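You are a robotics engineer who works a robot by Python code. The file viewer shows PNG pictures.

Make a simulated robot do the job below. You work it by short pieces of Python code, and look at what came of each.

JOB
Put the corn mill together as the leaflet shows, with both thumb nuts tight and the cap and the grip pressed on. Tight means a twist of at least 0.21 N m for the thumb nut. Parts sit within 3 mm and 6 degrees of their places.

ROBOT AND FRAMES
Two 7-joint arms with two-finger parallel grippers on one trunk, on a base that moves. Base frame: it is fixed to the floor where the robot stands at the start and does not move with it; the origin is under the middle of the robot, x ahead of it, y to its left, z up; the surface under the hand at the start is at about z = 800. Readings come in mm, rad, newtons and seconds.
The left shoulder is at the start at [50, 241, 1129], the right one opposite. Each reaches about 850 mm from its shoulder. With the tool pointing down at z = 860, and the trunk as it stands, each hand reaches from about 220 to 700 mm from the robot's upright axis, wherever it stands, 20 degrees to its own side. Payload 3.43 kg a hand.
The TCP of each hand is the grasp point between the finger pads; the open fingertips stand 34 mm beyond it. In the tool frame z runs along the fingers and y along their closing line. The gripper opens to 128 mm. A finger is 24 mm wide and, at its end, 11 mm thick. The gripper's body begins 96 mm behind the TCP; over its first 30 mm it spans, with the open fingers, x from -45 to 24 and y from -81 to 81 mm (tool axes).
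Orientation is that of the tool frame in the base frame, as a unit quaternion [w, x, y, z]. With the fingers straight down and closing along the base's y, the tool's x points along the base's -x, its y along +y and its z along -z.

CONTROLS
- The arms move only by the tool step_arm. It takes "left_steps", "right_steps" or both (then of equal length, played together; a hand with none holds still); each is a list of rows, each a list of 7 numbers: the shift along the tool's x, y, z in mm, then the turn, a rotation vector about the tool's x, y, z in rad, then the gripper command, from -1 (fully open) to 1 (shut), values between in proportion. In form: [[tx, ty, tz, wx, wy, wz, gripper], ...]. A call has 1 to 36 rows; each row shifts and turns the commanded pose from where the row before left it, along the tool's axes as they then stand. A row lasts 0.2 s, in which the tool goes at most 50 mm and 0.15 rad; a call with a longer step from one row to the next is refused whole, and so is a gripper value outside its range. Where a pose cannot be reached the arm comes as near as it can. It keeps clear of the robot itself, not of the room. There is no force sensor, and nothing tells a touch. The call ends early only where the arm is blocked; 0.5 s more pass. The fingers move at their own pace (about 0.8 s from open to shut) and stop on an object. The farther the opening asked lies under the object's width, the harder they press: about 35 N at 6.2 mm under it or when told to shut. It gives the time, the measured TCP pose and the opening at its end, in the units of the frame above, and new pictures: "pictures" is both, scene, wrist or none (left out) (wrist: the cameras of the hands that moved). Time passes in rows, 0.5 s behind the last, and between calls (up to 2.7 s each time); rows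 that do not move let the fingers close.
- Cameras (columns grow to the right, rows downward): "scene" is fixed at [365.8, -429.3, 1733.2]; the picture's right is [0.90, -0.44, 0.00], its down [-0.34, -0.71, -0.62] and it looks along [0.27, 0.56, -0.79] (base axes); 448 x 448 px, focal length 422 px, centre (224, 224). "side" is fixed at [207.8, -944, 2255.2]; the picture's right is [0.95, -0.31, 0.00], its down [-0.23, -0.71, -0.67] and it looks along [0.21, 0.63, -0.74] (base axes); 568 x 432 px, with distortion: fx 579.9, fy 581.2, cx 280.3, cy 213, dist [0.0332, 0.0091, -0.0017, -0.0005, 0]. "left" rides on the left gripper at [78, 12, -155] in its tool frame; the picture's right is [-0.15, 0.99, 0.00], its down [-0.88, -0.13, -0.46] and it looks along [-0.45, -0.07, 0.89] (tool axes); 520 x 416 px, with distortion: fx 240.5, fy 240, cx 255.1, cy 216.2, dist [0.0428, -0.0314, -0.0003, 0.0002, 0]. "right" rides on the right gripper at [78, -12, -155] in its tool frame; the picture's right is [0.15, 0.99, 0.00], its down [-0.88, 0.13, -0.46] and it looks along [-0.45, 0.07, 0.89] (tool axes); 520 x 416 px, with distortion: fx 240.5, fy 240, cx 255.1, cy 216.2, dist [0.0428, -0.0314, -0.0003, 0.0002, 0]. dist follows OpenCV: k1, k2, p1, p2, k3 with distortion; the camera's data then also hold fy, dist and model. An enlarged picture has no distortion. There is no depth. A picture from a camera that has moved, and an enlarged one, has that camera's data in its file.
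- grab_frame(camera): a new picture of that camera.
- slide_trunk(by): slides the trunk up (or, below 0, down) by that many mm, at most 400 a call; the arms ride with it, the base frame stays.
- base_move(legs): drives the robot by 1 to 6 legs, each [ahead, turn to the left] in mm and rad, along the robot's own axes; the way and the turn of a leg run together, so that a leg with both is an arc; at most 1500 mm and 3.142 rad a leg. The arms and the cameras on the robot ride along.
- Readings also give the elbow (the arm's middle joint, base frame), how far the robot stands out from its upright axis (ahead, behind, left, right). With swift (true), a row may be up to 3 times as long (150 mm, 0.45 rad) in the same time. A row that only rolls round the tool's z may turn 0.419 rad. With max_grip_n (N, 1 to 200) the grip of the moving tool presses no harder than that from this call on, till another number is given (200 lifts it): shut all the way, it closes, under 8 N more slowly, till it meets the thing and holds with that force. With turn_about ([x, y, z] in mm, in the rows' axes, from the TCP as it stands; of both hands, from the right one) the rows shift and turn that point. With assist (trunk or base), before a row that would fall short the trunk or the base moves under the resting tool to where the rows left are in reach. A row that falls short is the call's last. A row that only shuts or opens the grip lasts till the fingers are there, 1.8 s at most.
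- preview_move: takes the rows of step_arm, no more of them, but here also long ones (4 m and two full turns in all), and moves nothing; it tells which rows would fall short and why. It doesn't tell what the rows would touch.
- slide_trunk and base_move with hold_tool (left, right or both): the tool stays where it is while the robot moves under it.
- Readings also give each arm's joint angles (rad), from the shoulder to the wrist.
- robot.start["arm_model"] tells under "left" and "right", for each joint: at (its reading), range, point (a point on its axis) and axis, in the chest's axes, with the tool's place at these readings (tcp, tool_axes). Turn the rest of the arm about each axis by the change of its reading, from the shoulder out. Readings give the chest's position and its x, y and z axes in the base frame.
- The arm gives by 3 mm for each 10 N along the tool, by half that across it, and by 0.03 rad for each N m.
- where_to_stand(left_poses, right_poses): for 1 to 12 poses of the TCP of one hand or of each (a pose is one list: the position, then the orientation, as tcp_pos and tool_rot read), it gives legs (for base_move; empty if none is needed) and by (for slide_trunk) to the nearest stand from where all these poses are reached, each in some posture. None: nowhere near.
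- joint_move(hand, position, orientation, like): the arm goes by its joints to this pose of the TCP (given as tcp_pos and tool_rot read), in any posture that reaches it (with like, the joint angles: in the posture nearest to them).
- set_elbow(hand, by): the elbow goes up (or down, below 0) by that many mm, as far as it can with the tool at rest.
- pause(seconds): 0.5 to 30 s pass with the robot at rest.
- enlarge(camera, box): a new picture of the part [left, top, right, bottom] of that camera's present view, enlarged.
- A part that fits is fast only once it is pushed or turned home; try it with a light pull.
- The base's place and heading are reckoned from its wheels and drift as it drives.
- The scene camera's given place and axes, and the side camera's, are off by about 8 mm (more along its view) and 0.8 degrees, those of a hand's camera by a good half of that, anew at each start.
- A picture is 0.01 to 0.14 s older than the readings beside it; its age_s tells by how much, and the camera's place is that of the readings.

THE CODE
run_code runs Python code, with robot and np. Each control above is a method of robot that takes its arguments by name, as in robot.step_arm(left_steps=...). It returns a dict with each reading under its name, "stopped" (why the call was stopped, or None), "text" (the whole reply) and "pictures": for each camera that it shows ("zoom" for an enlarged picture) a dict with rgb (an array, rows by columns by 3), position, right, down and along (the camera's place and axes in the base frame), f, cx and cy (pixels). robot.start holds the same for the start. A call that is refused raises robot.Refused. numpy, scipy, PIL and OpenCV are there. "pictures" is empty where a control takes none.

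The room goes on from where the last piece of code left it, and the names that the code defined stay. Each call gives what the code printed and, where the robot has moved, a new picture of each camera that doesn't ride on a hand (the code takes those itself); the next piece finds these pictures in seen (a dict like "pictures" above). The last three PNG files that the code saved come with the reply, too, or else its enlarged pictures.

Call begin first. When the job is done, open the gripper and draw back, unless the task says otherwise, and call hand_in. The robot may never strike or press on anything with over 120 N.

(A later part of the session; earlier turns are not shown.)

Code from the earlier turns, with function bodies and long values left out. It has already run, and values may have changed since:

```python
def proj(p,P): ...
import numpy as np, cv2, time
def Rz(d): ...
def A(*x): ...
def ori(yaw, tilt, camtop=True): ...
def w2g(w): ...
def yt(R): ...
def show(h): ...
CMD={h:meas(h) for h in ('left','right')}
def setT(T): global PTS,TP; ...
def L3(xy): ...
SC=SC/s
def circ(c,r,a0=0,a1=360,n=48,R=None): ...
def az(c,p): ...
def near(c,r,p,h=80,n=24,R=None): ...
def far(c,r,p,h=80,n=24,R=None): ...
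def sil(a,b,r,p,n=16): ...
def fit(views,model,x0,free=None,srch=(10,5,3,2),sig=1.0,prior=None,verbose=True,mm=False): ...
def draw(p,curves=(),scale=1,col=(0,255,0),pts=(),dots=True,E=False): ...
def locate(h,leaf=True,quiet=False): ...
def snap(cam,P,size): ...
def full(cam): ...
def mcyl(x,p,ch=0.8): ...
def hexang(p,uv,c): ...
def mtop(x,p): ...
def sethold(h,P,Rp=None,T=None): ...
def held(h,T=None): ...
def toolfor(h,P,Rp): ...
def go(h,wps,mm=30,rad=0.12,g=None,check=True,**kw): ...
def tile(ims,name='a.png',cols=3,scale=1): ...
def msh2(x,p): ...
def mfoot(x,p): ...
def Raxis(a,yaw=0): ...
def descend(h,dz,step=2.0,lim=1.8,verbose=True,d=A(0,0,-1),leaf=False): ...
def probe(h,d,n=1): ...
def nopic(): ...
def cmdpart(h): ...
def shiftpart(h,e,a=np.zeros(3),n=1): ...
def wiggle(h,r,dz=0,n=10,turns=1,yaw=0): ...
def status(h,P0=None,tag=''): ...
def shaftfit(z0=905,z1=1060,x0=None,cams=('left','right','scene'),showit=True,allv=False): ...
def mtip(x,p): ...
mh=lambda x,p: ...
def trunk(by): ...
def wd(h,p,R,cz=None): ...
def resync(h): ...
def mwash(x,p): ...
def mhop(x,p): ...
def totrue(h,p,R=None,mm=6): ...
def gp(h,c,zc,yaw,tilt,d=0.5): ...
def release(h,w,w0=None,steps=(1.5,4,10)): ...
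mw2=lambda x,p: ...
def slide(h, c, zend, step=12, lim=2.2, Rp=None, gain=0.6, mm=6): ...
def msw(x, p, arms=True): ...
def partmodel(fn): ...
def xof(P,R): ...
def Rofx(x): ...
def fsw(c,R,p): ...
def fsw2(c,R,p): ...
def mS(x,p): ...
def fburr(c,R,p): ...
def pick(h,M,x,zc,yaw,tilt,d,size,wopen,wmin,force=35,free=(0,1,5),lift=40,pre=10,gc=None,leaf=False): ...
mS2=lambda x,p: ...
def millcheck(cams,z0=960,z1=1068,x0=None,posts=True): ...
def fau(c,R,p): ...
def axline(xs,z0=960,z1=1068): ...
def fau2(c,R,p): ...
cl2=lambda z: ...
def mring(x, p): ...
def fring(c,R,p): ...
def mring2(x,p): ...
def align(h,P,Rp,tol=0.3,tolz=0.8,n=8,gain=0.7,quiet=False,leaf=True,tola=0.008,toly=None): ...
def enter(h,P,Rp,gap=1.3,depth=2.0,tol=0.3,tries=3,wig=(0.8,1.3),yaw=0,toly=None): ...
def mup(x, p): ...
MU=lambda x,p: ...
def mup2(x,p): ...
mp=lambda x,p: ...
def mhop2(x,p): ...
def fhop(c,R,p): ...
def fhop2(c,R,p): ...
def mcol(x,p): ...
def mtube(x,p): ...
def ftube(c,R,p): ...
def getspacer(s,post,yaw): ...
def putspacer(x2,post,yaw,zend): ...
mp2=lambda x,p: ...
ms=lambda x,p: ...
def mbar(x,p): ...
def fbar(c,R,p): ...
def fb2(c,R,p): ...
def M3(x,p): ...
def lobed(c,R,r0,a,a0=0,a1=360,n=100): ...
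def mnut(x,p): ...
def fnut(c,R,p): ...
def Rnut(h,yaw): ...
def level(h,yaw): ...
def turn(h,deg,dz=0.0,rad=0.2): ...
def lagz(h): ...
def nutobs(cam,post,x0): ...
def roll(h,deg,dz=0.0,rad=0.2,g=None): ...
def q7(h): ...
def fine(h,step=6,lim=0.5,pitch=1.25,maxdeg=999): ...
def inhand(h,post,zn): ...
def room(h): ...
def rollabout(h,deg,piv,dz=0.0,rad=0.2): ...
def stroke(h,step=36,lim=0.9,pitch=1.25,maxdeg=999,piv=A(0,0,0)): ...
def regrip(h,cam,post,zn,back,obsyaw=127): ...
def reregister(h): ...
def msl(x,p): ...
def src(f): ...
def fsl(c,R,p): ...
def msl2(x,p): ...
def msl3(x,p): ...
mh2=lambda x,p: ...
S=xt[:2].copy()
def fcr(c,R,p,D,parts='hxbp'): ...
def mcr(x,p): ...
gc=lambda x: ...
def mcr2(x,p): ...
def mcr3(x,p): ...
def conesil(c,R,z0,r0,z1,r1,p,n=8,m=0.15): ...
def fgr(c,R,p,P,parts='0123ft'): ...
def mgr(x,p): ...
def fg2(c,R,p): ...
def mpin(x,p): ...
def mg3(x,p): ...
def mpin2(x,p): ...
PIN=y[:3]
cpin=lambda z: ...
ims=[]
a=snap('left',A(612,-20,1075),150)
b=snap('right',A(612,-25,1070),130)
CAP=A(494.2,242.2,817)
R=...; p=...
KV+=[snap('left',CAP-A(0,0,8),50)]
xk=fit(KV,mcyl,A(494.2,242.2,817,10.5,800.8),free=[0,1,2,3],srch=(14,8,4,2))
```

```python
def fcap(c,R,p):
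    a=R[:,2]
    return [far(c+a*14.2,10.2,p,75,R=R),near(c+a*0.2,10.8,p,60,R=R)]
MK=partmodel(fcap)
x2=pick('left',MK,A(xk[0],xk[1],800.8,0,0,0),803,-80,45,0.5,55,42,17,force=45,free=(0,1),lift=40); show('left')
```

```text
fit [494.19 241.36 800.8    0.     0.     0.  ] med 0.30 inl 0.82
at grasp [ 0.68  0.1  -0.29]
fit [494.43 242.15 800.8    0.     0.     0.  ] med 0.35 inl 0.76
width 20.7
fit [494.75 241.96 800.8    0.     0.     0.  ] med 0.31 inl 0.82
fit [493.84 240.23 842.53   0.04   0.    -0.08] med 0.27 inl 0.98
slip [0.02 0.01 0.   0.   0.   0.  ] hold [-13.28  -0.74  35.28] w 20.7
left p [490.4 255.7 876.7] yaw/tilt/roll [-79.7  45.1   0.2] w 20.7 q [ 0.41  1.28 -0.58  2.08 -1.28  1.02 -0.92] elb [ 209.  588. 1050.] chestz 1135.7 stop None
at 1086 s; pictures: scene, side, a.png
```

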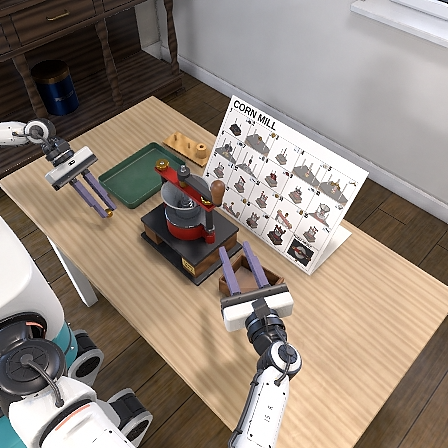

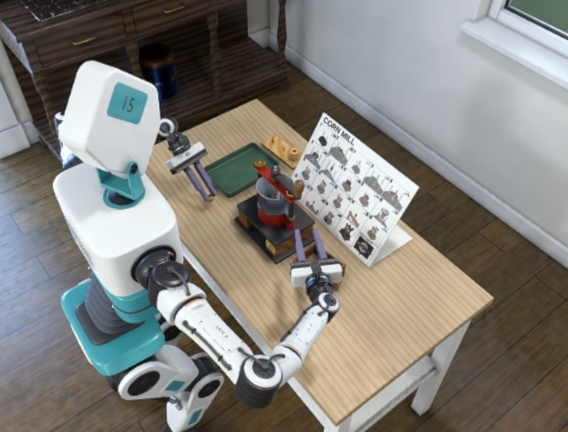

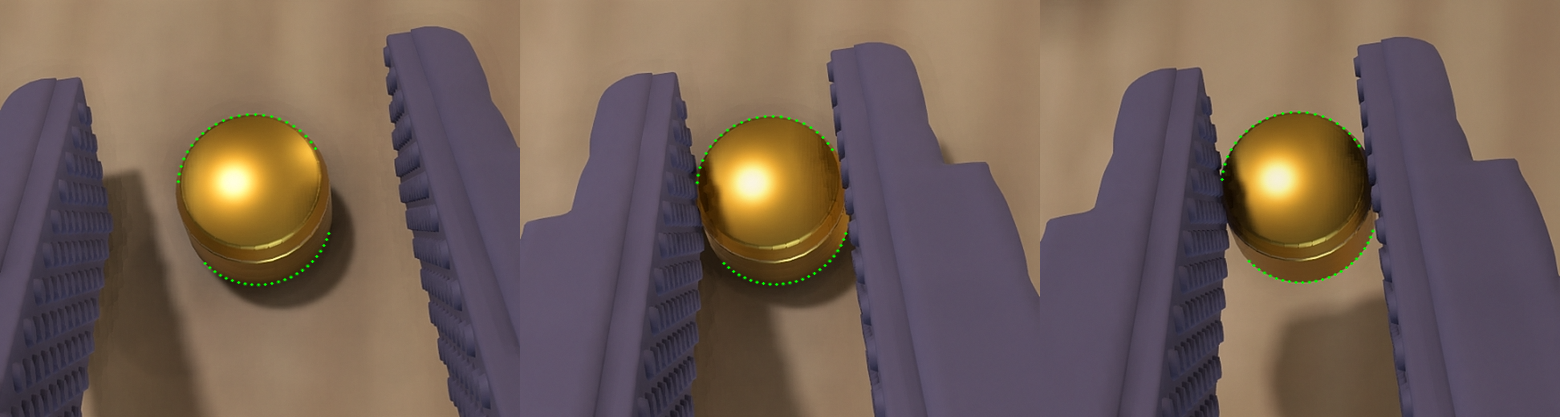

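```python
Rk=Rz(30)
p,R=toolfor('left',A(*S,1087.2+10)+A(-22,22,0),Rk); print(p,yt(R))
go('left',[(A(490,240,1020),None),(A(530,150,1150),ori(-55,45)),(p+A(0,0,15),R),(p,R)],mm=25); show('left')
locate('left');locate('right')
xe=xof(*held('left')); mid=(xe[:3]+A(*S,1087))/2
a=snap('left',mid,60); b=snap('right',mid,70)
xt=fit([a,b],mtip,A(*S,1087.2,2.63),free=[0,1,2],srch=(8,5,3,2))
def mk2(x,p):
    c=x[:3];R=Rofx(xe);ez=R[:,2]
    if p is a: return [far(c+ez*x[4],x[5],p,75,R=R),near(c+ez*0.2,x[3],p,60,R=R)]
    s=sil(c+ez*1,c+ez*9,x[3],p,10); s=max(s,key=lambda q:proj(p,q)[:,0].mean()); aa=az(c,p)
    return [s,circ(c+ez*0.1,x[3]-0.2,aa-0,aa+70,14,R)]
y=fit([a,b],mk2,A(*xe[:3],10.8,14.2,10.2),srch=(6,3,2),prior=[0,0,0,3,1,3]); print(y[:3]-xe[:3])
tile([draw(q,mtip(xt,q)+mk2(y,q)) for q in (a,b)],cols=2,scale=1.6)
```

```text
[ 578.69   70.75 1131.49] (np.float64(-49.618505465798584), np.float64(45.19616694372287), np.float64(0.2361610489384718))
left p [ 578.2   71.3 1132.4] yaw/tilt/roll [-49.7  45.5   0.1] w 20.7 q [ 1.47  0.55 -0.88  1.98 -1.79  1.5   0.48] elb [ 427.  439. 1124.] chestz 1135.8 stop None
left leaf n 208 med 0.08 true-read [ 0.21  0.36 -0.21] [-0.01 -0.02  0.01]
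right leaf n 171 med 0.07 true-read [ 0.49  0.45 -1.36] [ 0.02 -0.06  0.  ]
fit [ 611.55   36.3  1087.21    2.63] med 0.29 inl 0.90
fit [ 589.55   59.93 1097.34   11.09   13.51   10.17] med 0.20 inl 0.95
[ 0.35 -0.37 -0.45]
at 1092 s; pictures: scene, side, a.png
```

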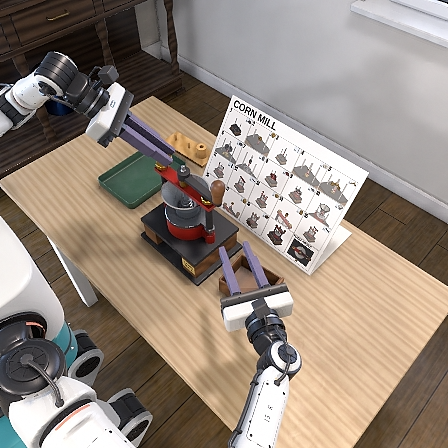

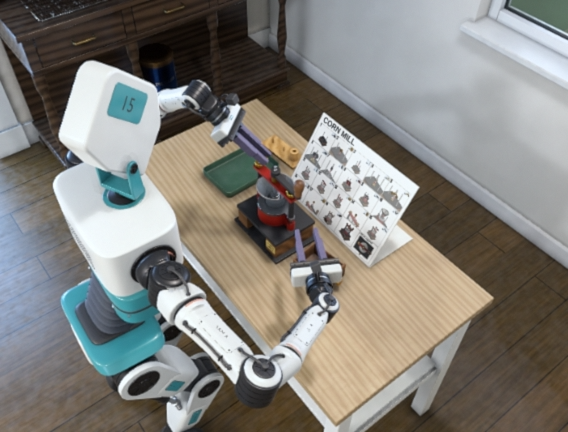

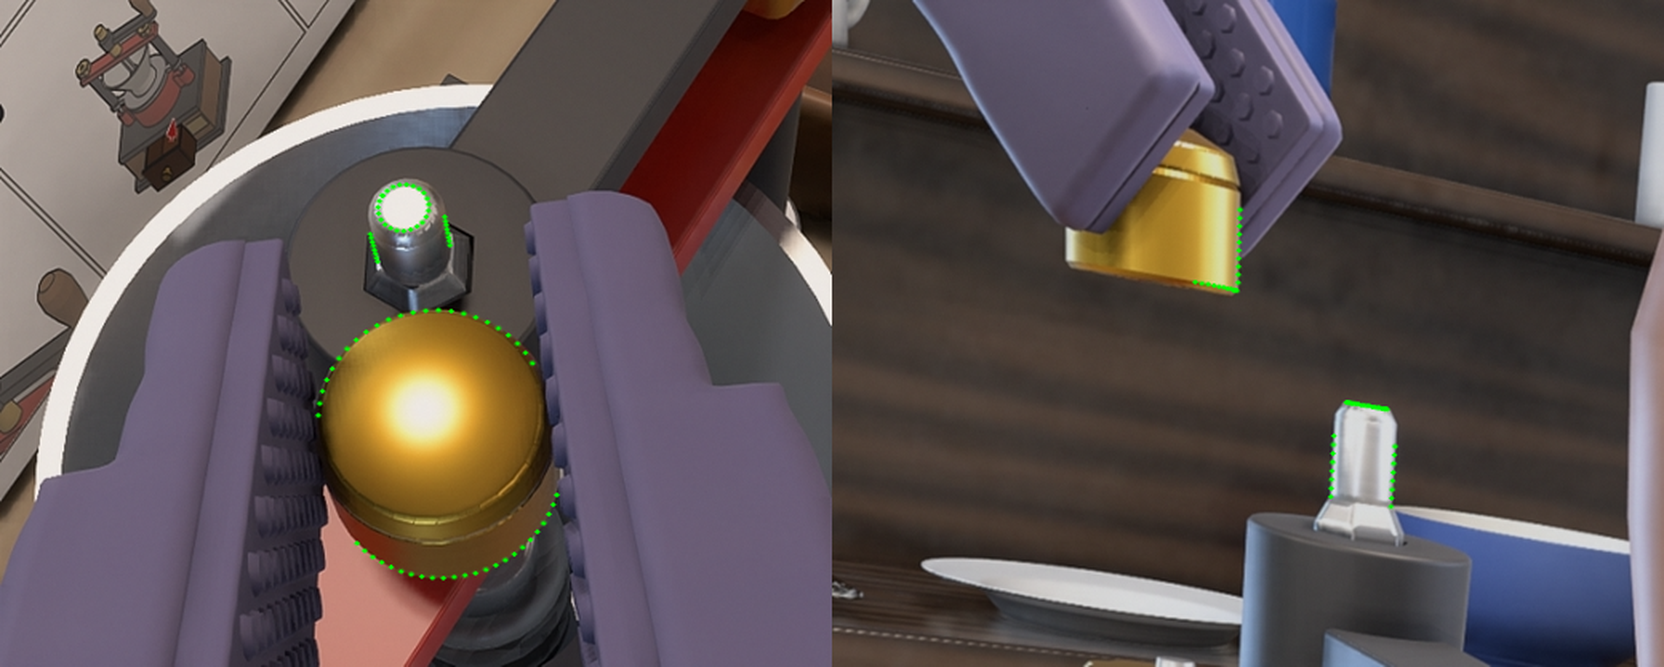

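```python
def mk3(x,p):
    c=x[:3];R=Rofx(xe);ez=R[:,2]
    if p is a: return [far(c+ez*x[4],x[5],p,75,R=R),near(c+ez*0.5,x[3],p,60,R=R)]
    s=sil(c+ez*1,c+ez*9,x[3],p,10); s=max(s,key=lambda q:proj(p,q)[:,0].mean()); s2=sil(c+ez*1,c+ez*3.5,x[3],p,8); s2=min(s2,key=lambda q:proj(p,q)[:,0].mean())
    return [s,s2,near(c,x[3]-0.5,p,60,16,R)]
y=fit([a,b],mk3,y,srch=(4,3,2),prior=[0,0,0,1,1,3]); print(y[:3]-xe[:3]); ims=[draw(q,mk3(y,q)) for q in (a,b)]
sethold('left',y[:3],Rofx(xe)); S3=xt[:2].copy()
p,R=toolfor('left',A(*S3,1094),Rk); totrue('left',p,R,mm=10)
align('left',A(*S3,1089.3),Rk,tol=0.35)
ims+=[snap('right',A(*S3,1085),50)['rgb']]
ok=slide('left',S3,1079,step=2.5,Rp=Rk,lim=1.8)
ims+=[snap('right',A(*S3,1085),50)['rgb']]
tile(ims,cols=2,scale=1.3)
```

```text
fit [ 589.52   59.97 1097.47   11.13   13.48   10.17] med 0.22 inl 0.94
[ 0.32 -0.33 -0.31]
align [[0.4, 0.0, -4.2, -0.2], [-0.5, -0.2, -0.1, -0.3], [0.2, 0.5, -0.3, 0.2], [-0.4, -0.1, -0.4, 0.2], [-0.3, -0.1, -0.8, 0.2], [0.2, 0.5, -0.1, -0.3], [-0.0, 0.3, 0.3, -0.3]] [-0.15 -0.08 -0.34]
slide True [[-0.5, 0.6, 1086.4, -0.2], [-0.1, 0.1, 1083.6, -0.4], [-0.5, 0.4, 1081.3, -0.3], [0.3, -0.4, 1079.0, -0.3]]
at 1099 s; pictures: scene, side, a.png
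```

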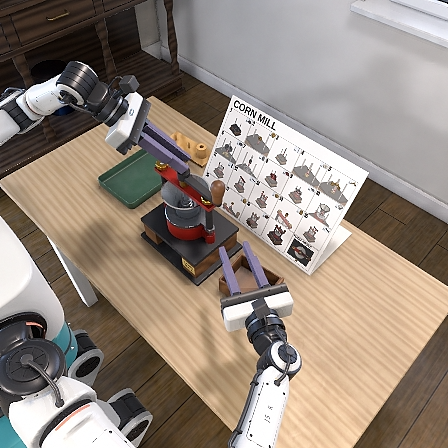

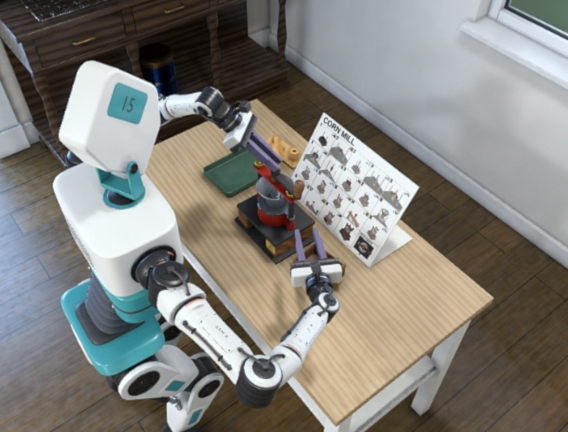

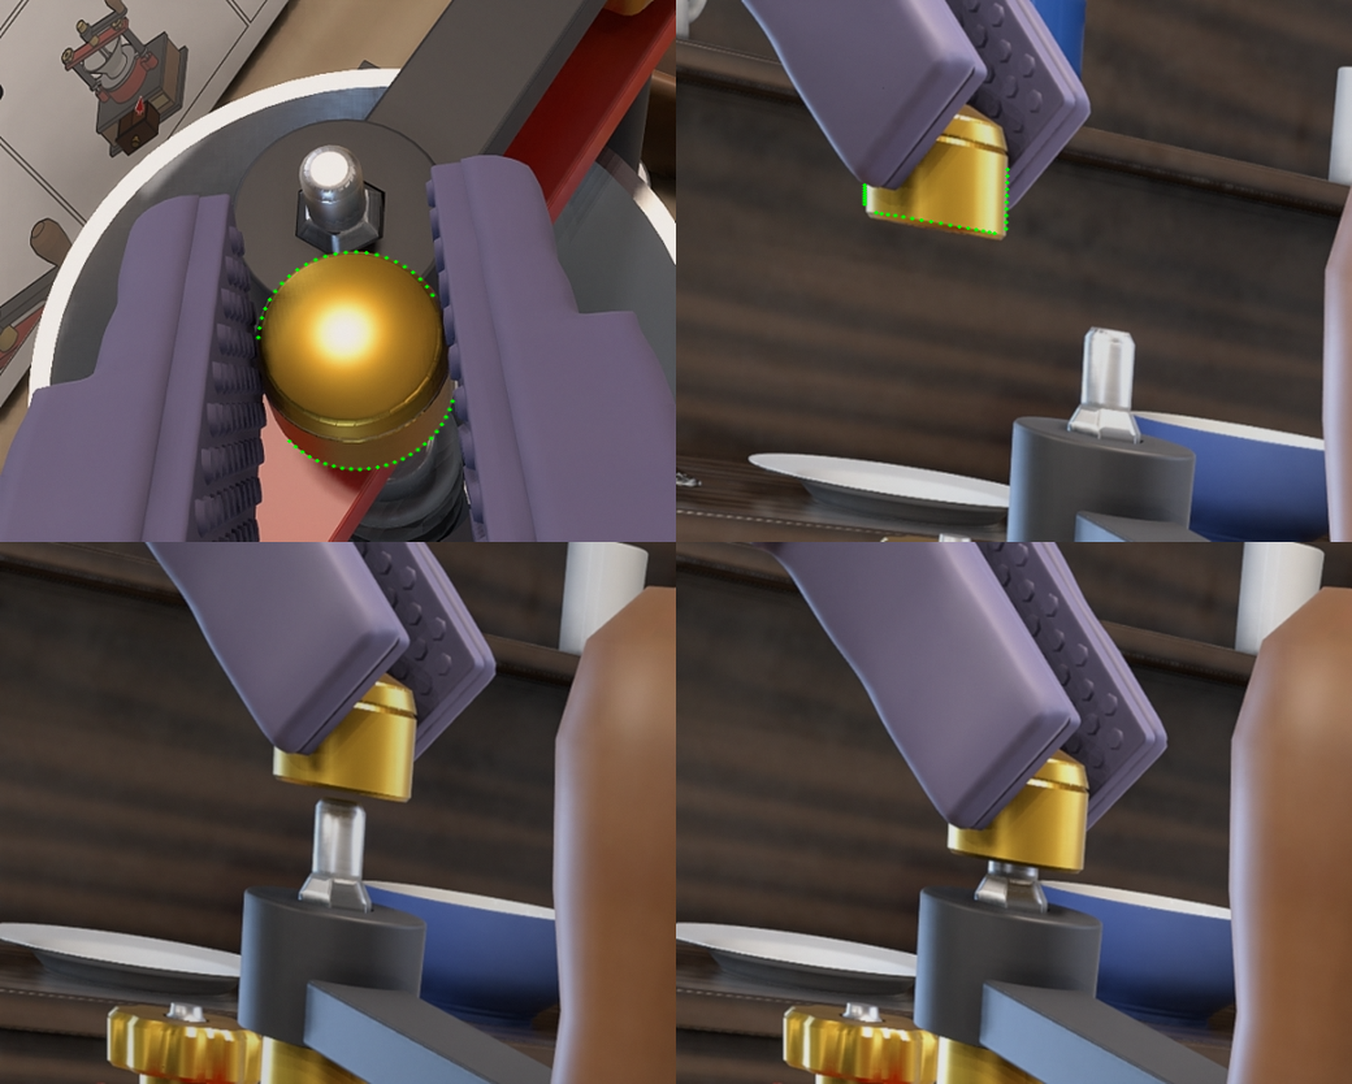

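```python
ims=[]; off=held('left')[0][2]-cmdpart('left')[0][2]
for i in range(12):
    e=S3-held('left')[0][:2]
    shiftpart('left',A(*(0.4*e),-1.5),n=1); Pn=status('left',tag=str(i)); lag=Pn[2]-cmdpart('left')[0][2]-off
    if i%2==1: ims.append(snap('right',A(*S3,1080),50)['rgb'])
    if lag>6: break
ims.append(snap('right',A(*S3,1080),50)['rgb']); ims.append(snap('left',A(*S3,1080),50)['rgb'])
tile(ims,cols=3,scale=1.2)
```

```text
0 part [ 611.77   35.75 1077.1 ] true-cmd [-0.2  0.4  0.5] rot [ 0.  -0.3 -0.2] w 20.7
1 part [ 611.4    36.1  1076.85] true-cmd [-0.4  0.5  1.7] rot [-0.  -0.4 -0.1] w 20.7
2 part [ 611.3    36.79 1076.73] true-cmd [-0.6  1.2  3.1] rot [-0.2 -0.5 -0.2] w 20.7
3 part [ 611.5    36.21 1076.75] true-cmd [-0.5  0.8  4.6] rot [-0.3 -0.6 -0.2] w 20.7
4 part [ 611.48   36.56 1076.73] true-cmd [-0.5  1.1  6.1] rot [-0.3 -0.7 -0.2] w 20.7
5 part [ 611.72   36.08 1076.65] true-cmd [-0.3  0.7  7.5] rot [-0.5 -1.  -0.1] w 20.7
at 1102 s; pictures: scene, side, a.png
```

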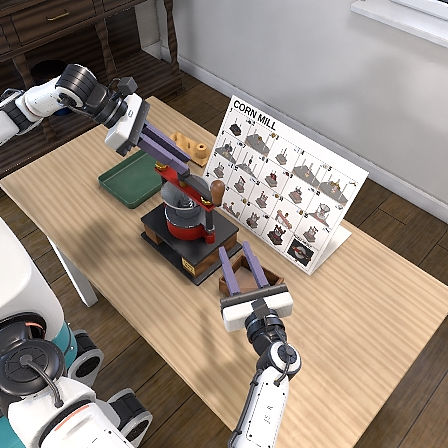

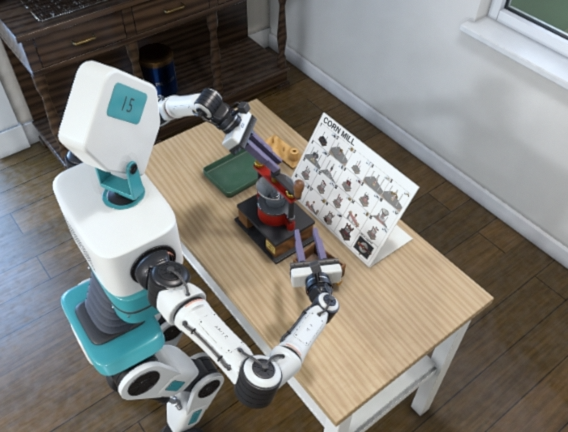

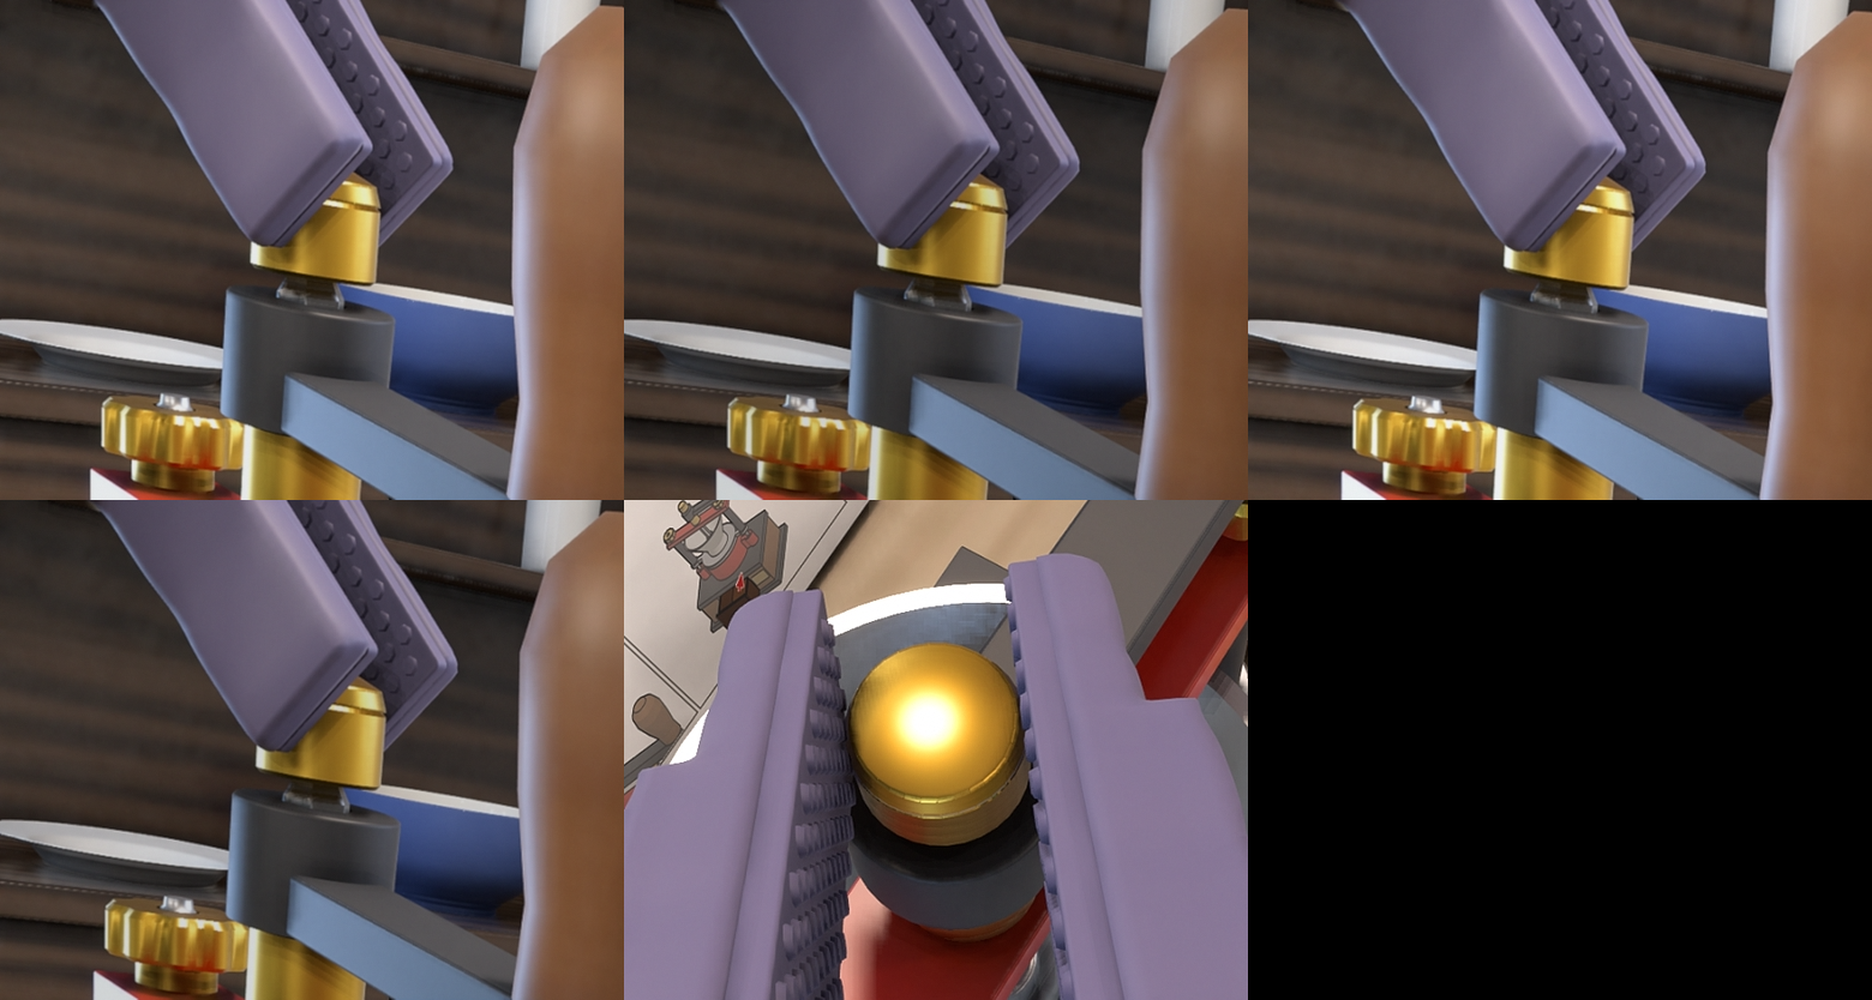

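```python
ims=[]
for i,d in enumerate((3.5,3.3,2.0,1.5,1.5)):
    shiftpart('left',A(0,0,d),n=2); Pn=status('left',tag=str(i))
    if i>0: ims.append(snap('right',A(*S3,1066),62)['rgb'])
    if Pn[2]>1078.8: break
tile(ims,cols=2,scale=1.6)
```

```text
0 part [ 611.81   36.13 1076.68] true-cmd [-0.2  0.8  4. ] rot [-0.4 -0.8 -0.1] w 20.7
1 part [ 612.12   36.5  1077.1 ] true-cmd [0.1 1.1 1.2] rot [-0.2 -0.5 -0.2] w 20.7
2 part [ 611.96   36.58 1077.11] true-cmd [-0.1  1.2 -0.8] rot [ 0.1 -0.3 -0.1] w 20.7
3 part [ 612.7    36.28 1078.22] true-cmd [ 0.7  0.9 -1.2] rot [ 0.2 -0.1 -0.1] w 20.7
4 part [ 612.62   36.58 1080.48] true-cmd [ 0.6  1.2 -0.5] rot [ 0.1 -0.2 -0.1] w 20.7
at 1106 s; pictures: scene, side, a.png
```

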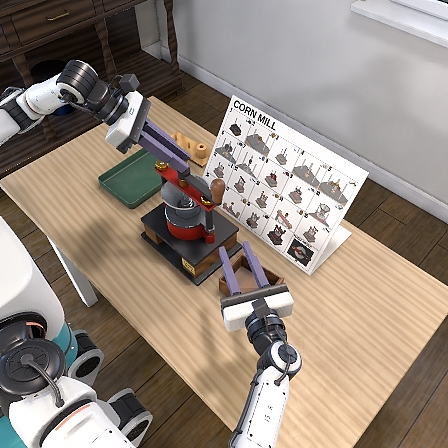

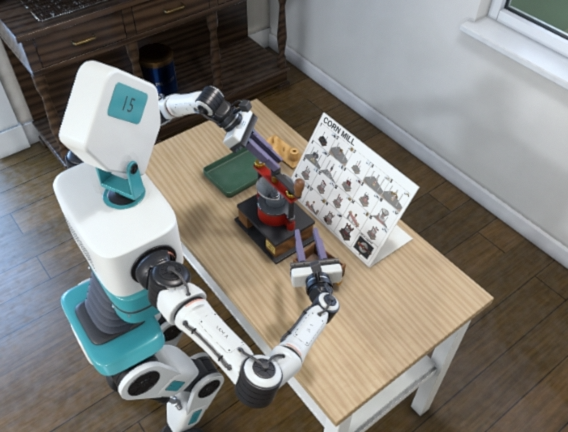

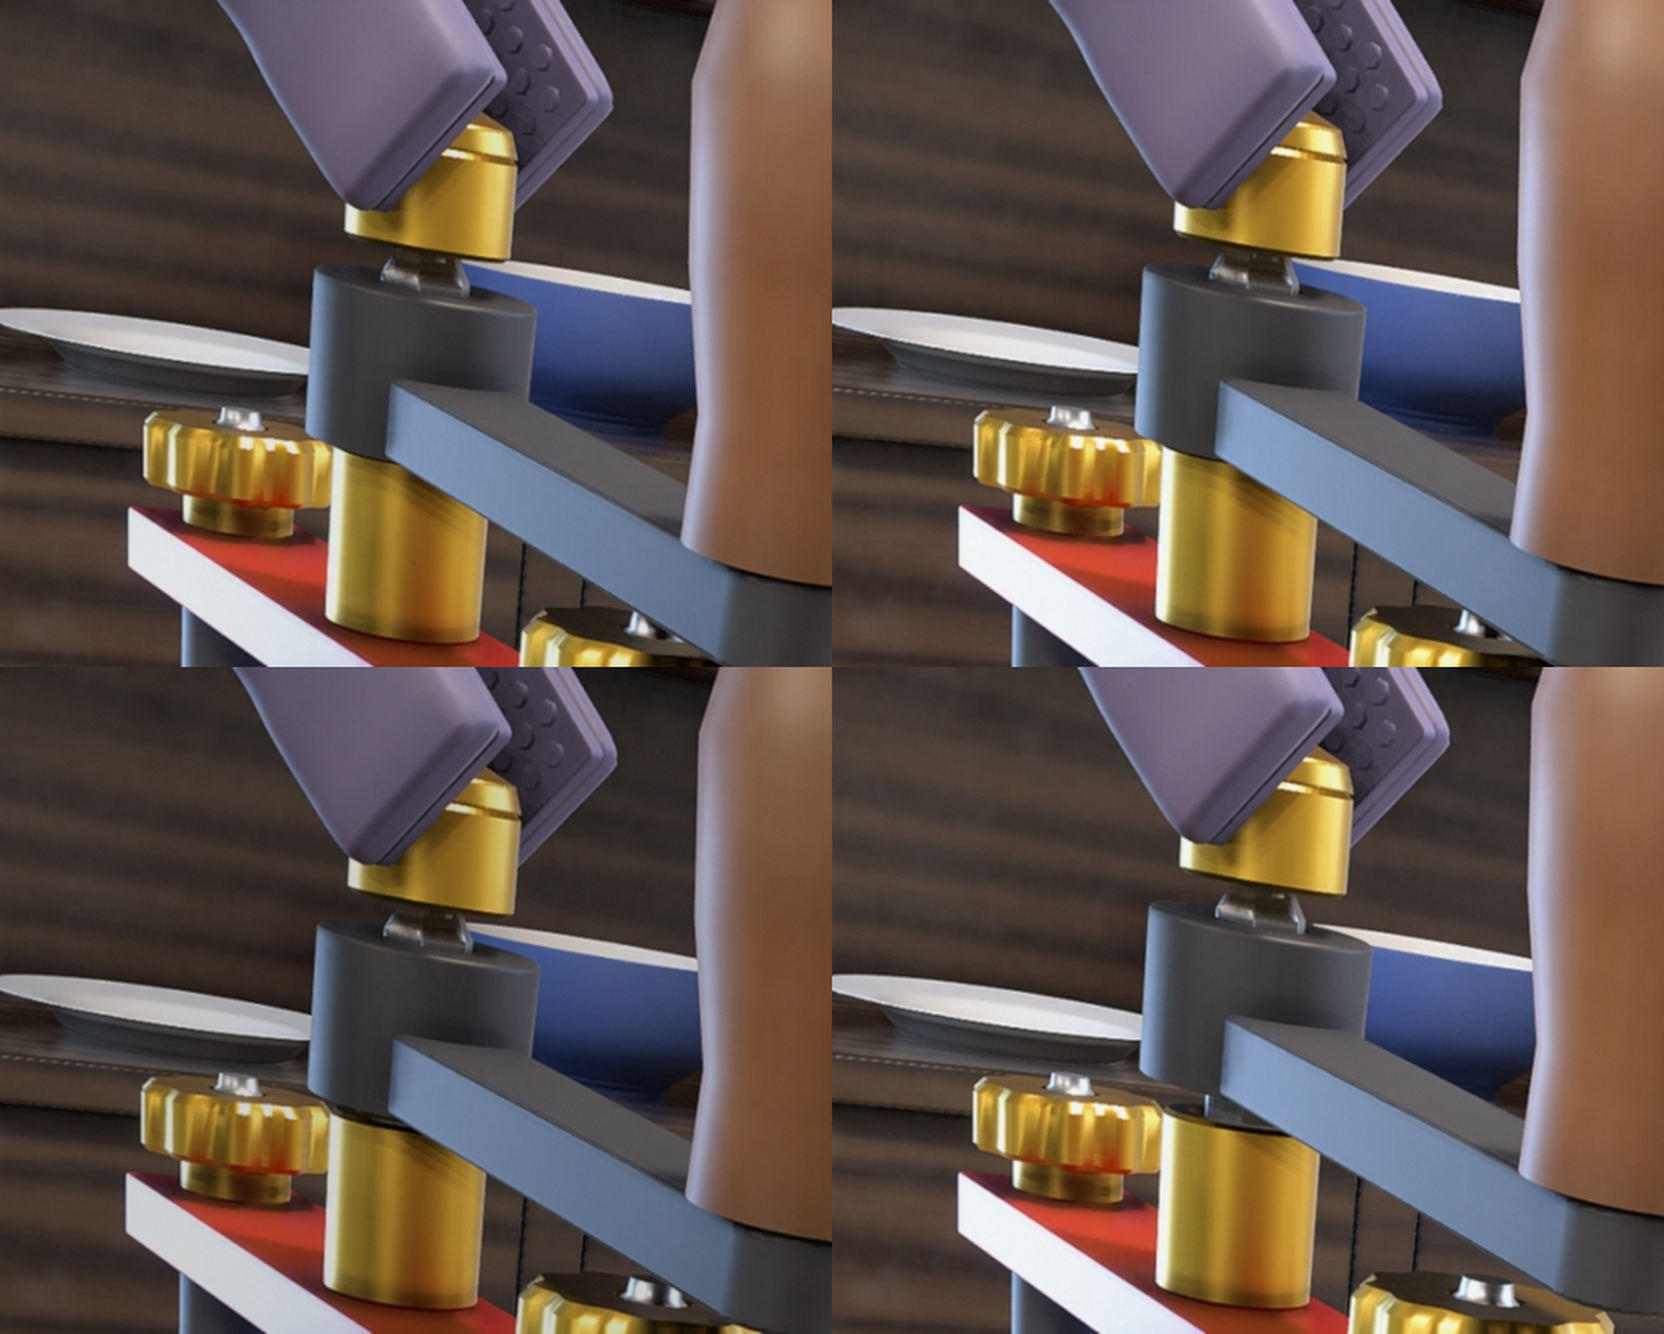

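```python
for i,d in enumerate((2.5,2.0,1.5,1.5,1.5)):
    e=A(611.7,36.4)-held('left')[0][:2]
    shiftpart('left',A(*(0.4*e),-d),n=2); Pn=status('left',tag=str(i))
    if Pn[2]-cmdpart('left')[0][2]>3.2: break
assert Pn[2]<1077.3
shiftpart('left',A(0,0,Pn[2]-cmdpart('left')[0][2]-1.3),n=2); status('left')
release('left',44); p,R=CMD['left']; go('left',[(p-R[:,2]*25+A(0,0,3),None),(p-R[:,2]*60+A(0,0,10),None)],mm=12)
locate('left',quiet=True); locate('right',quiet=True)
a=snap('left',A(*S3,1070),80); b=snap('right',A(*S3,1066),62); c=snap('right',A(612,-15,1060),150)
def mtop2(x,p):
    c=A(*x[:2],x[2]); h=A(*x[3:6])
    return [near(c,10.8,p,60,16)]+sil(c+A(0,0,1.5),c+A(0,0,9),11.1,p,8)+[near(h,14.8,p,70,20),near(h-A(0,0,19.8),14.96,p,50,14)]
y=fit([a,b],mtop2,A(*S3,1076.4,*S3,1071.7),srch=(6,3,2))
tile([draw(a,mtop2(y,a)),draw(b,mtop2(y,b)),c['rgb']],cols=3,scale=1.25)
```

```text
0 part [ 611.73   36.26 1079.53] true-cmd [0.1 1.  1.1] rot [ 0.1 -0.4 -0.2] w 20.7
1 part [ 611.76   36.52 1077.31] true-cmd [0.1 1.2 0.9] rot [ 0.  -0.4 -0.2] w 20.7
2 part [ 611.35   36.28 1077.04] true-cmd [-0.3  1.   2.1] rot [-0.1 -0.5 -0.1] w 20.7
3 part [ 611.47   36.38 1077.03] true-cmd [-0.3  1.   3.6] rot [-0.2 -0.3 -0. ] w 20.7
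 part [ 611.52   36.49 1077.06] true-cmd [-0.3  1.1  1.3] rot [-0.2 -0.3 -0.1] w 20.7
fit [ 611.52   35.87 1077.13  611.6    36.14 1071.89] med 0.23 inl 0.83
at 1114 s; pictures: scene, side, a.png
```

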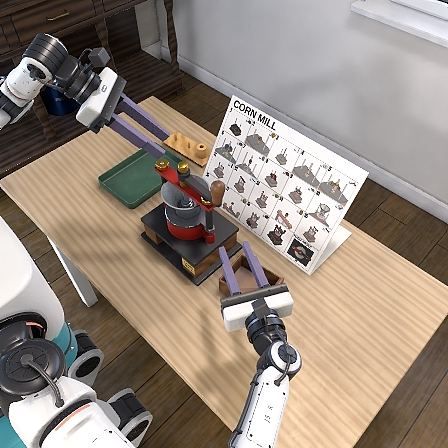

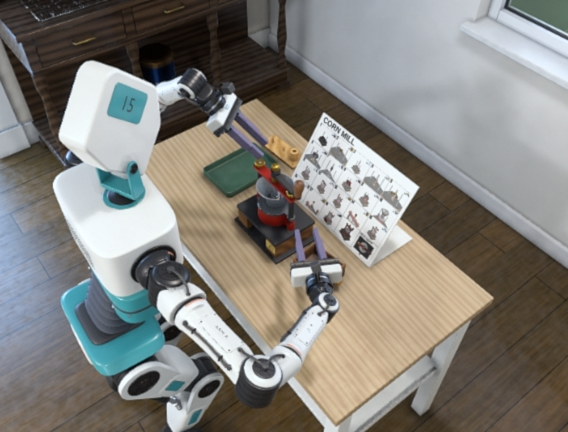

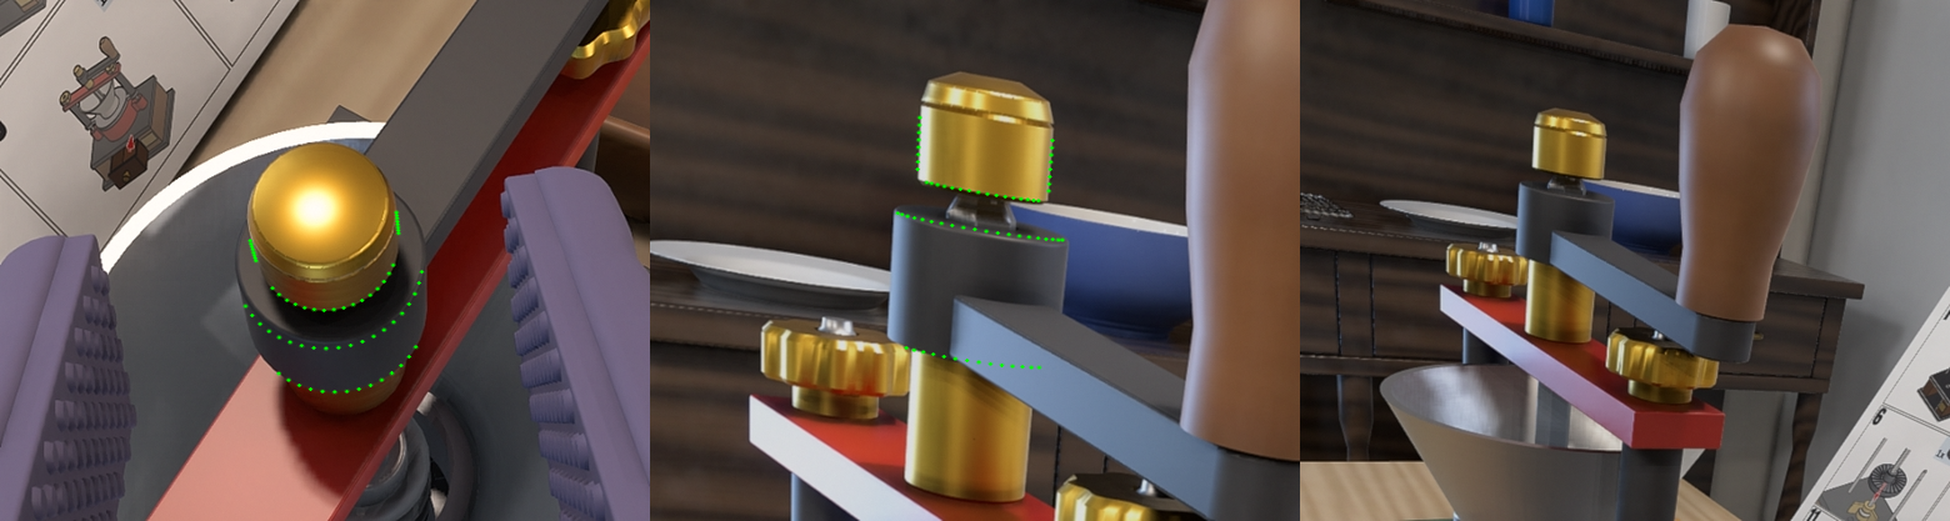

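```python
go('left',[(A(600,170,1150),ori(-45,50)),(A(640,215,1050),ori(-30,68))],mm=25); locate('left'); show('left')
print(SC, L3(np.array([[0,0],[2000/SC,1700/SC]])))
k=2000/1900
def lp(px,py): return L3(np.array([[px*k/SC,py*k/SC]]))[0]
ims=[snap('left',lp(*q),s)['rgb'] for q,s in (((130,1470),45),((570,1470),45),((940,1370),40),((1305,1330),45))]
tile(ims,cols=2,scale=1.8)
```

```text
left leaf n 174 med 0.06 true-read [-0.33  0.22  0.7 ] [-0.04 -0.02  0.08]
left p [ 640.   216.  1051.3] yaw/tilt/roll [-30.   68.1  -0. ] w 44.5 q [ 0.86  1.07 -0.73  2.26 -2.33  0.89  0.63] elb [ 286.  557. 1039.] chestz 1132.6 stop None
1.9955836373559166 [[ 895.51  167.02 1064.24]
 [ 501.85 -852.73  332.61]]
at 1117 s; pictures: scene, side, a.png
```

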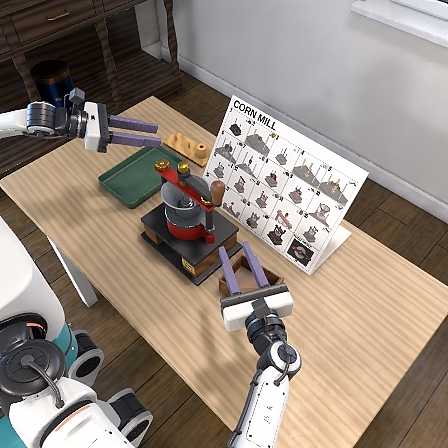

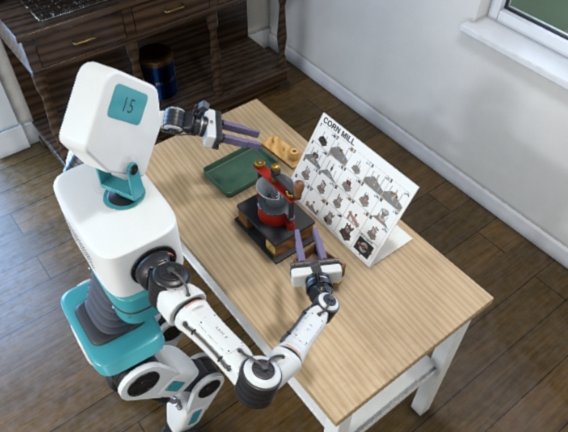

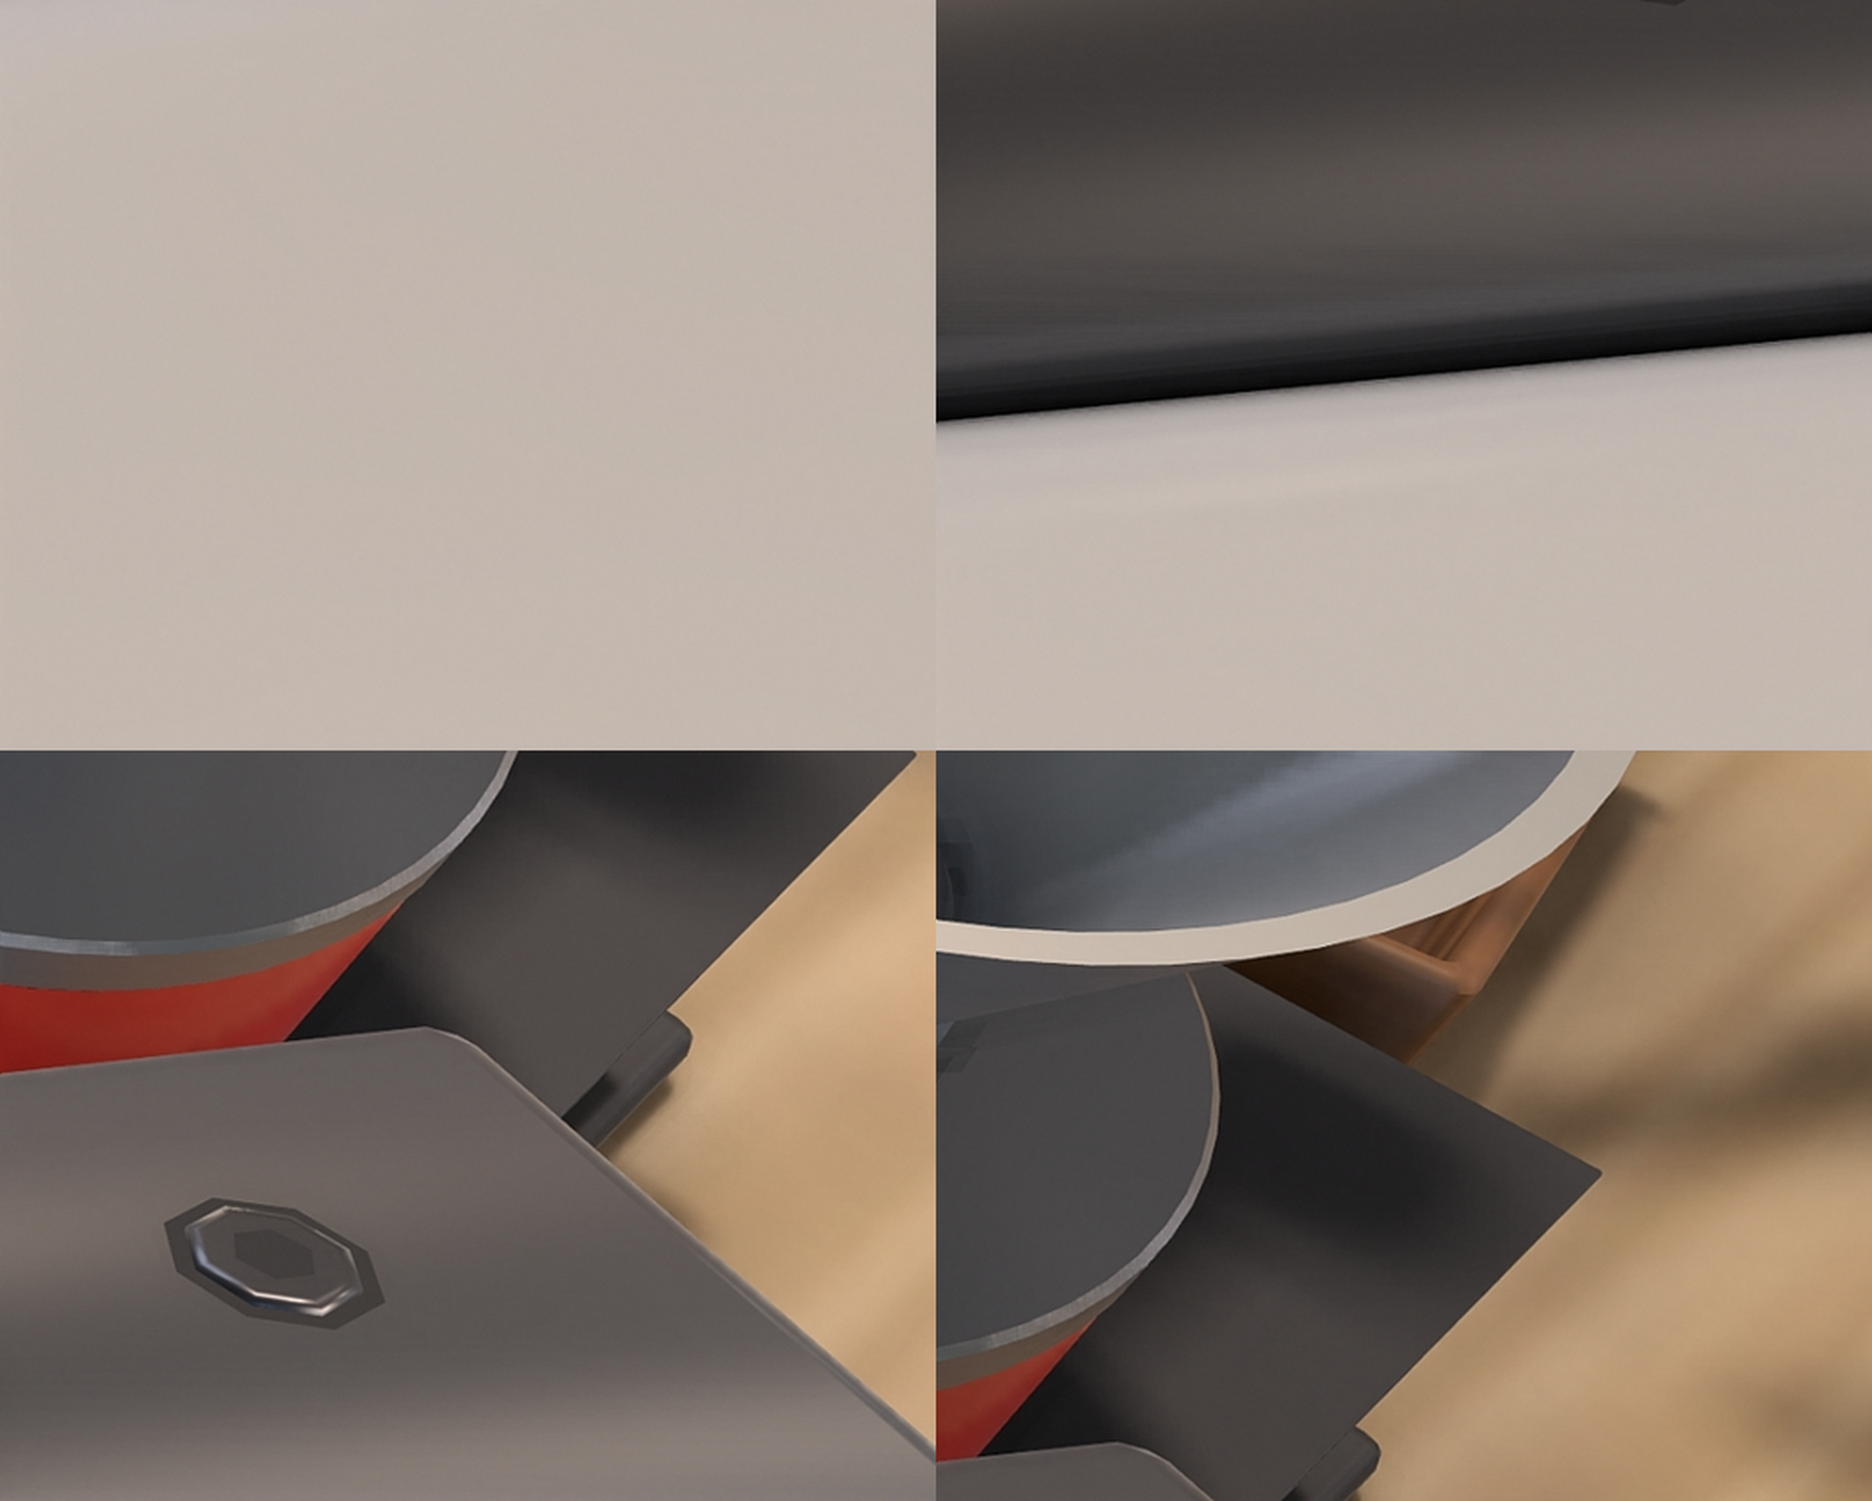

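```python
print((PTS/SC).max(0))
def lp(px,py): return L3(np.array([[px*k/5,py*k/5]]))[0]
Q=[lp(*q) for q in ((130,1470),(570,1470),(940,1370),(1305,1330))]; print(Q)
f=full('left')
ims=[snap('left',q,45)['rgb'] for q in Q]+[draw(f,pts=Q)]
tile(ims,cols=3,scale=1.27)
```

```text
[402.39 285.63]
[array([741.62, 133.1 , 796.49]), array([744.61,  40.52, 797.03]), array([757.66, -36.89, 815.71]), array([ 764.36, -113.51,  823.44])]
at 1117 s; pictures: a.png
```

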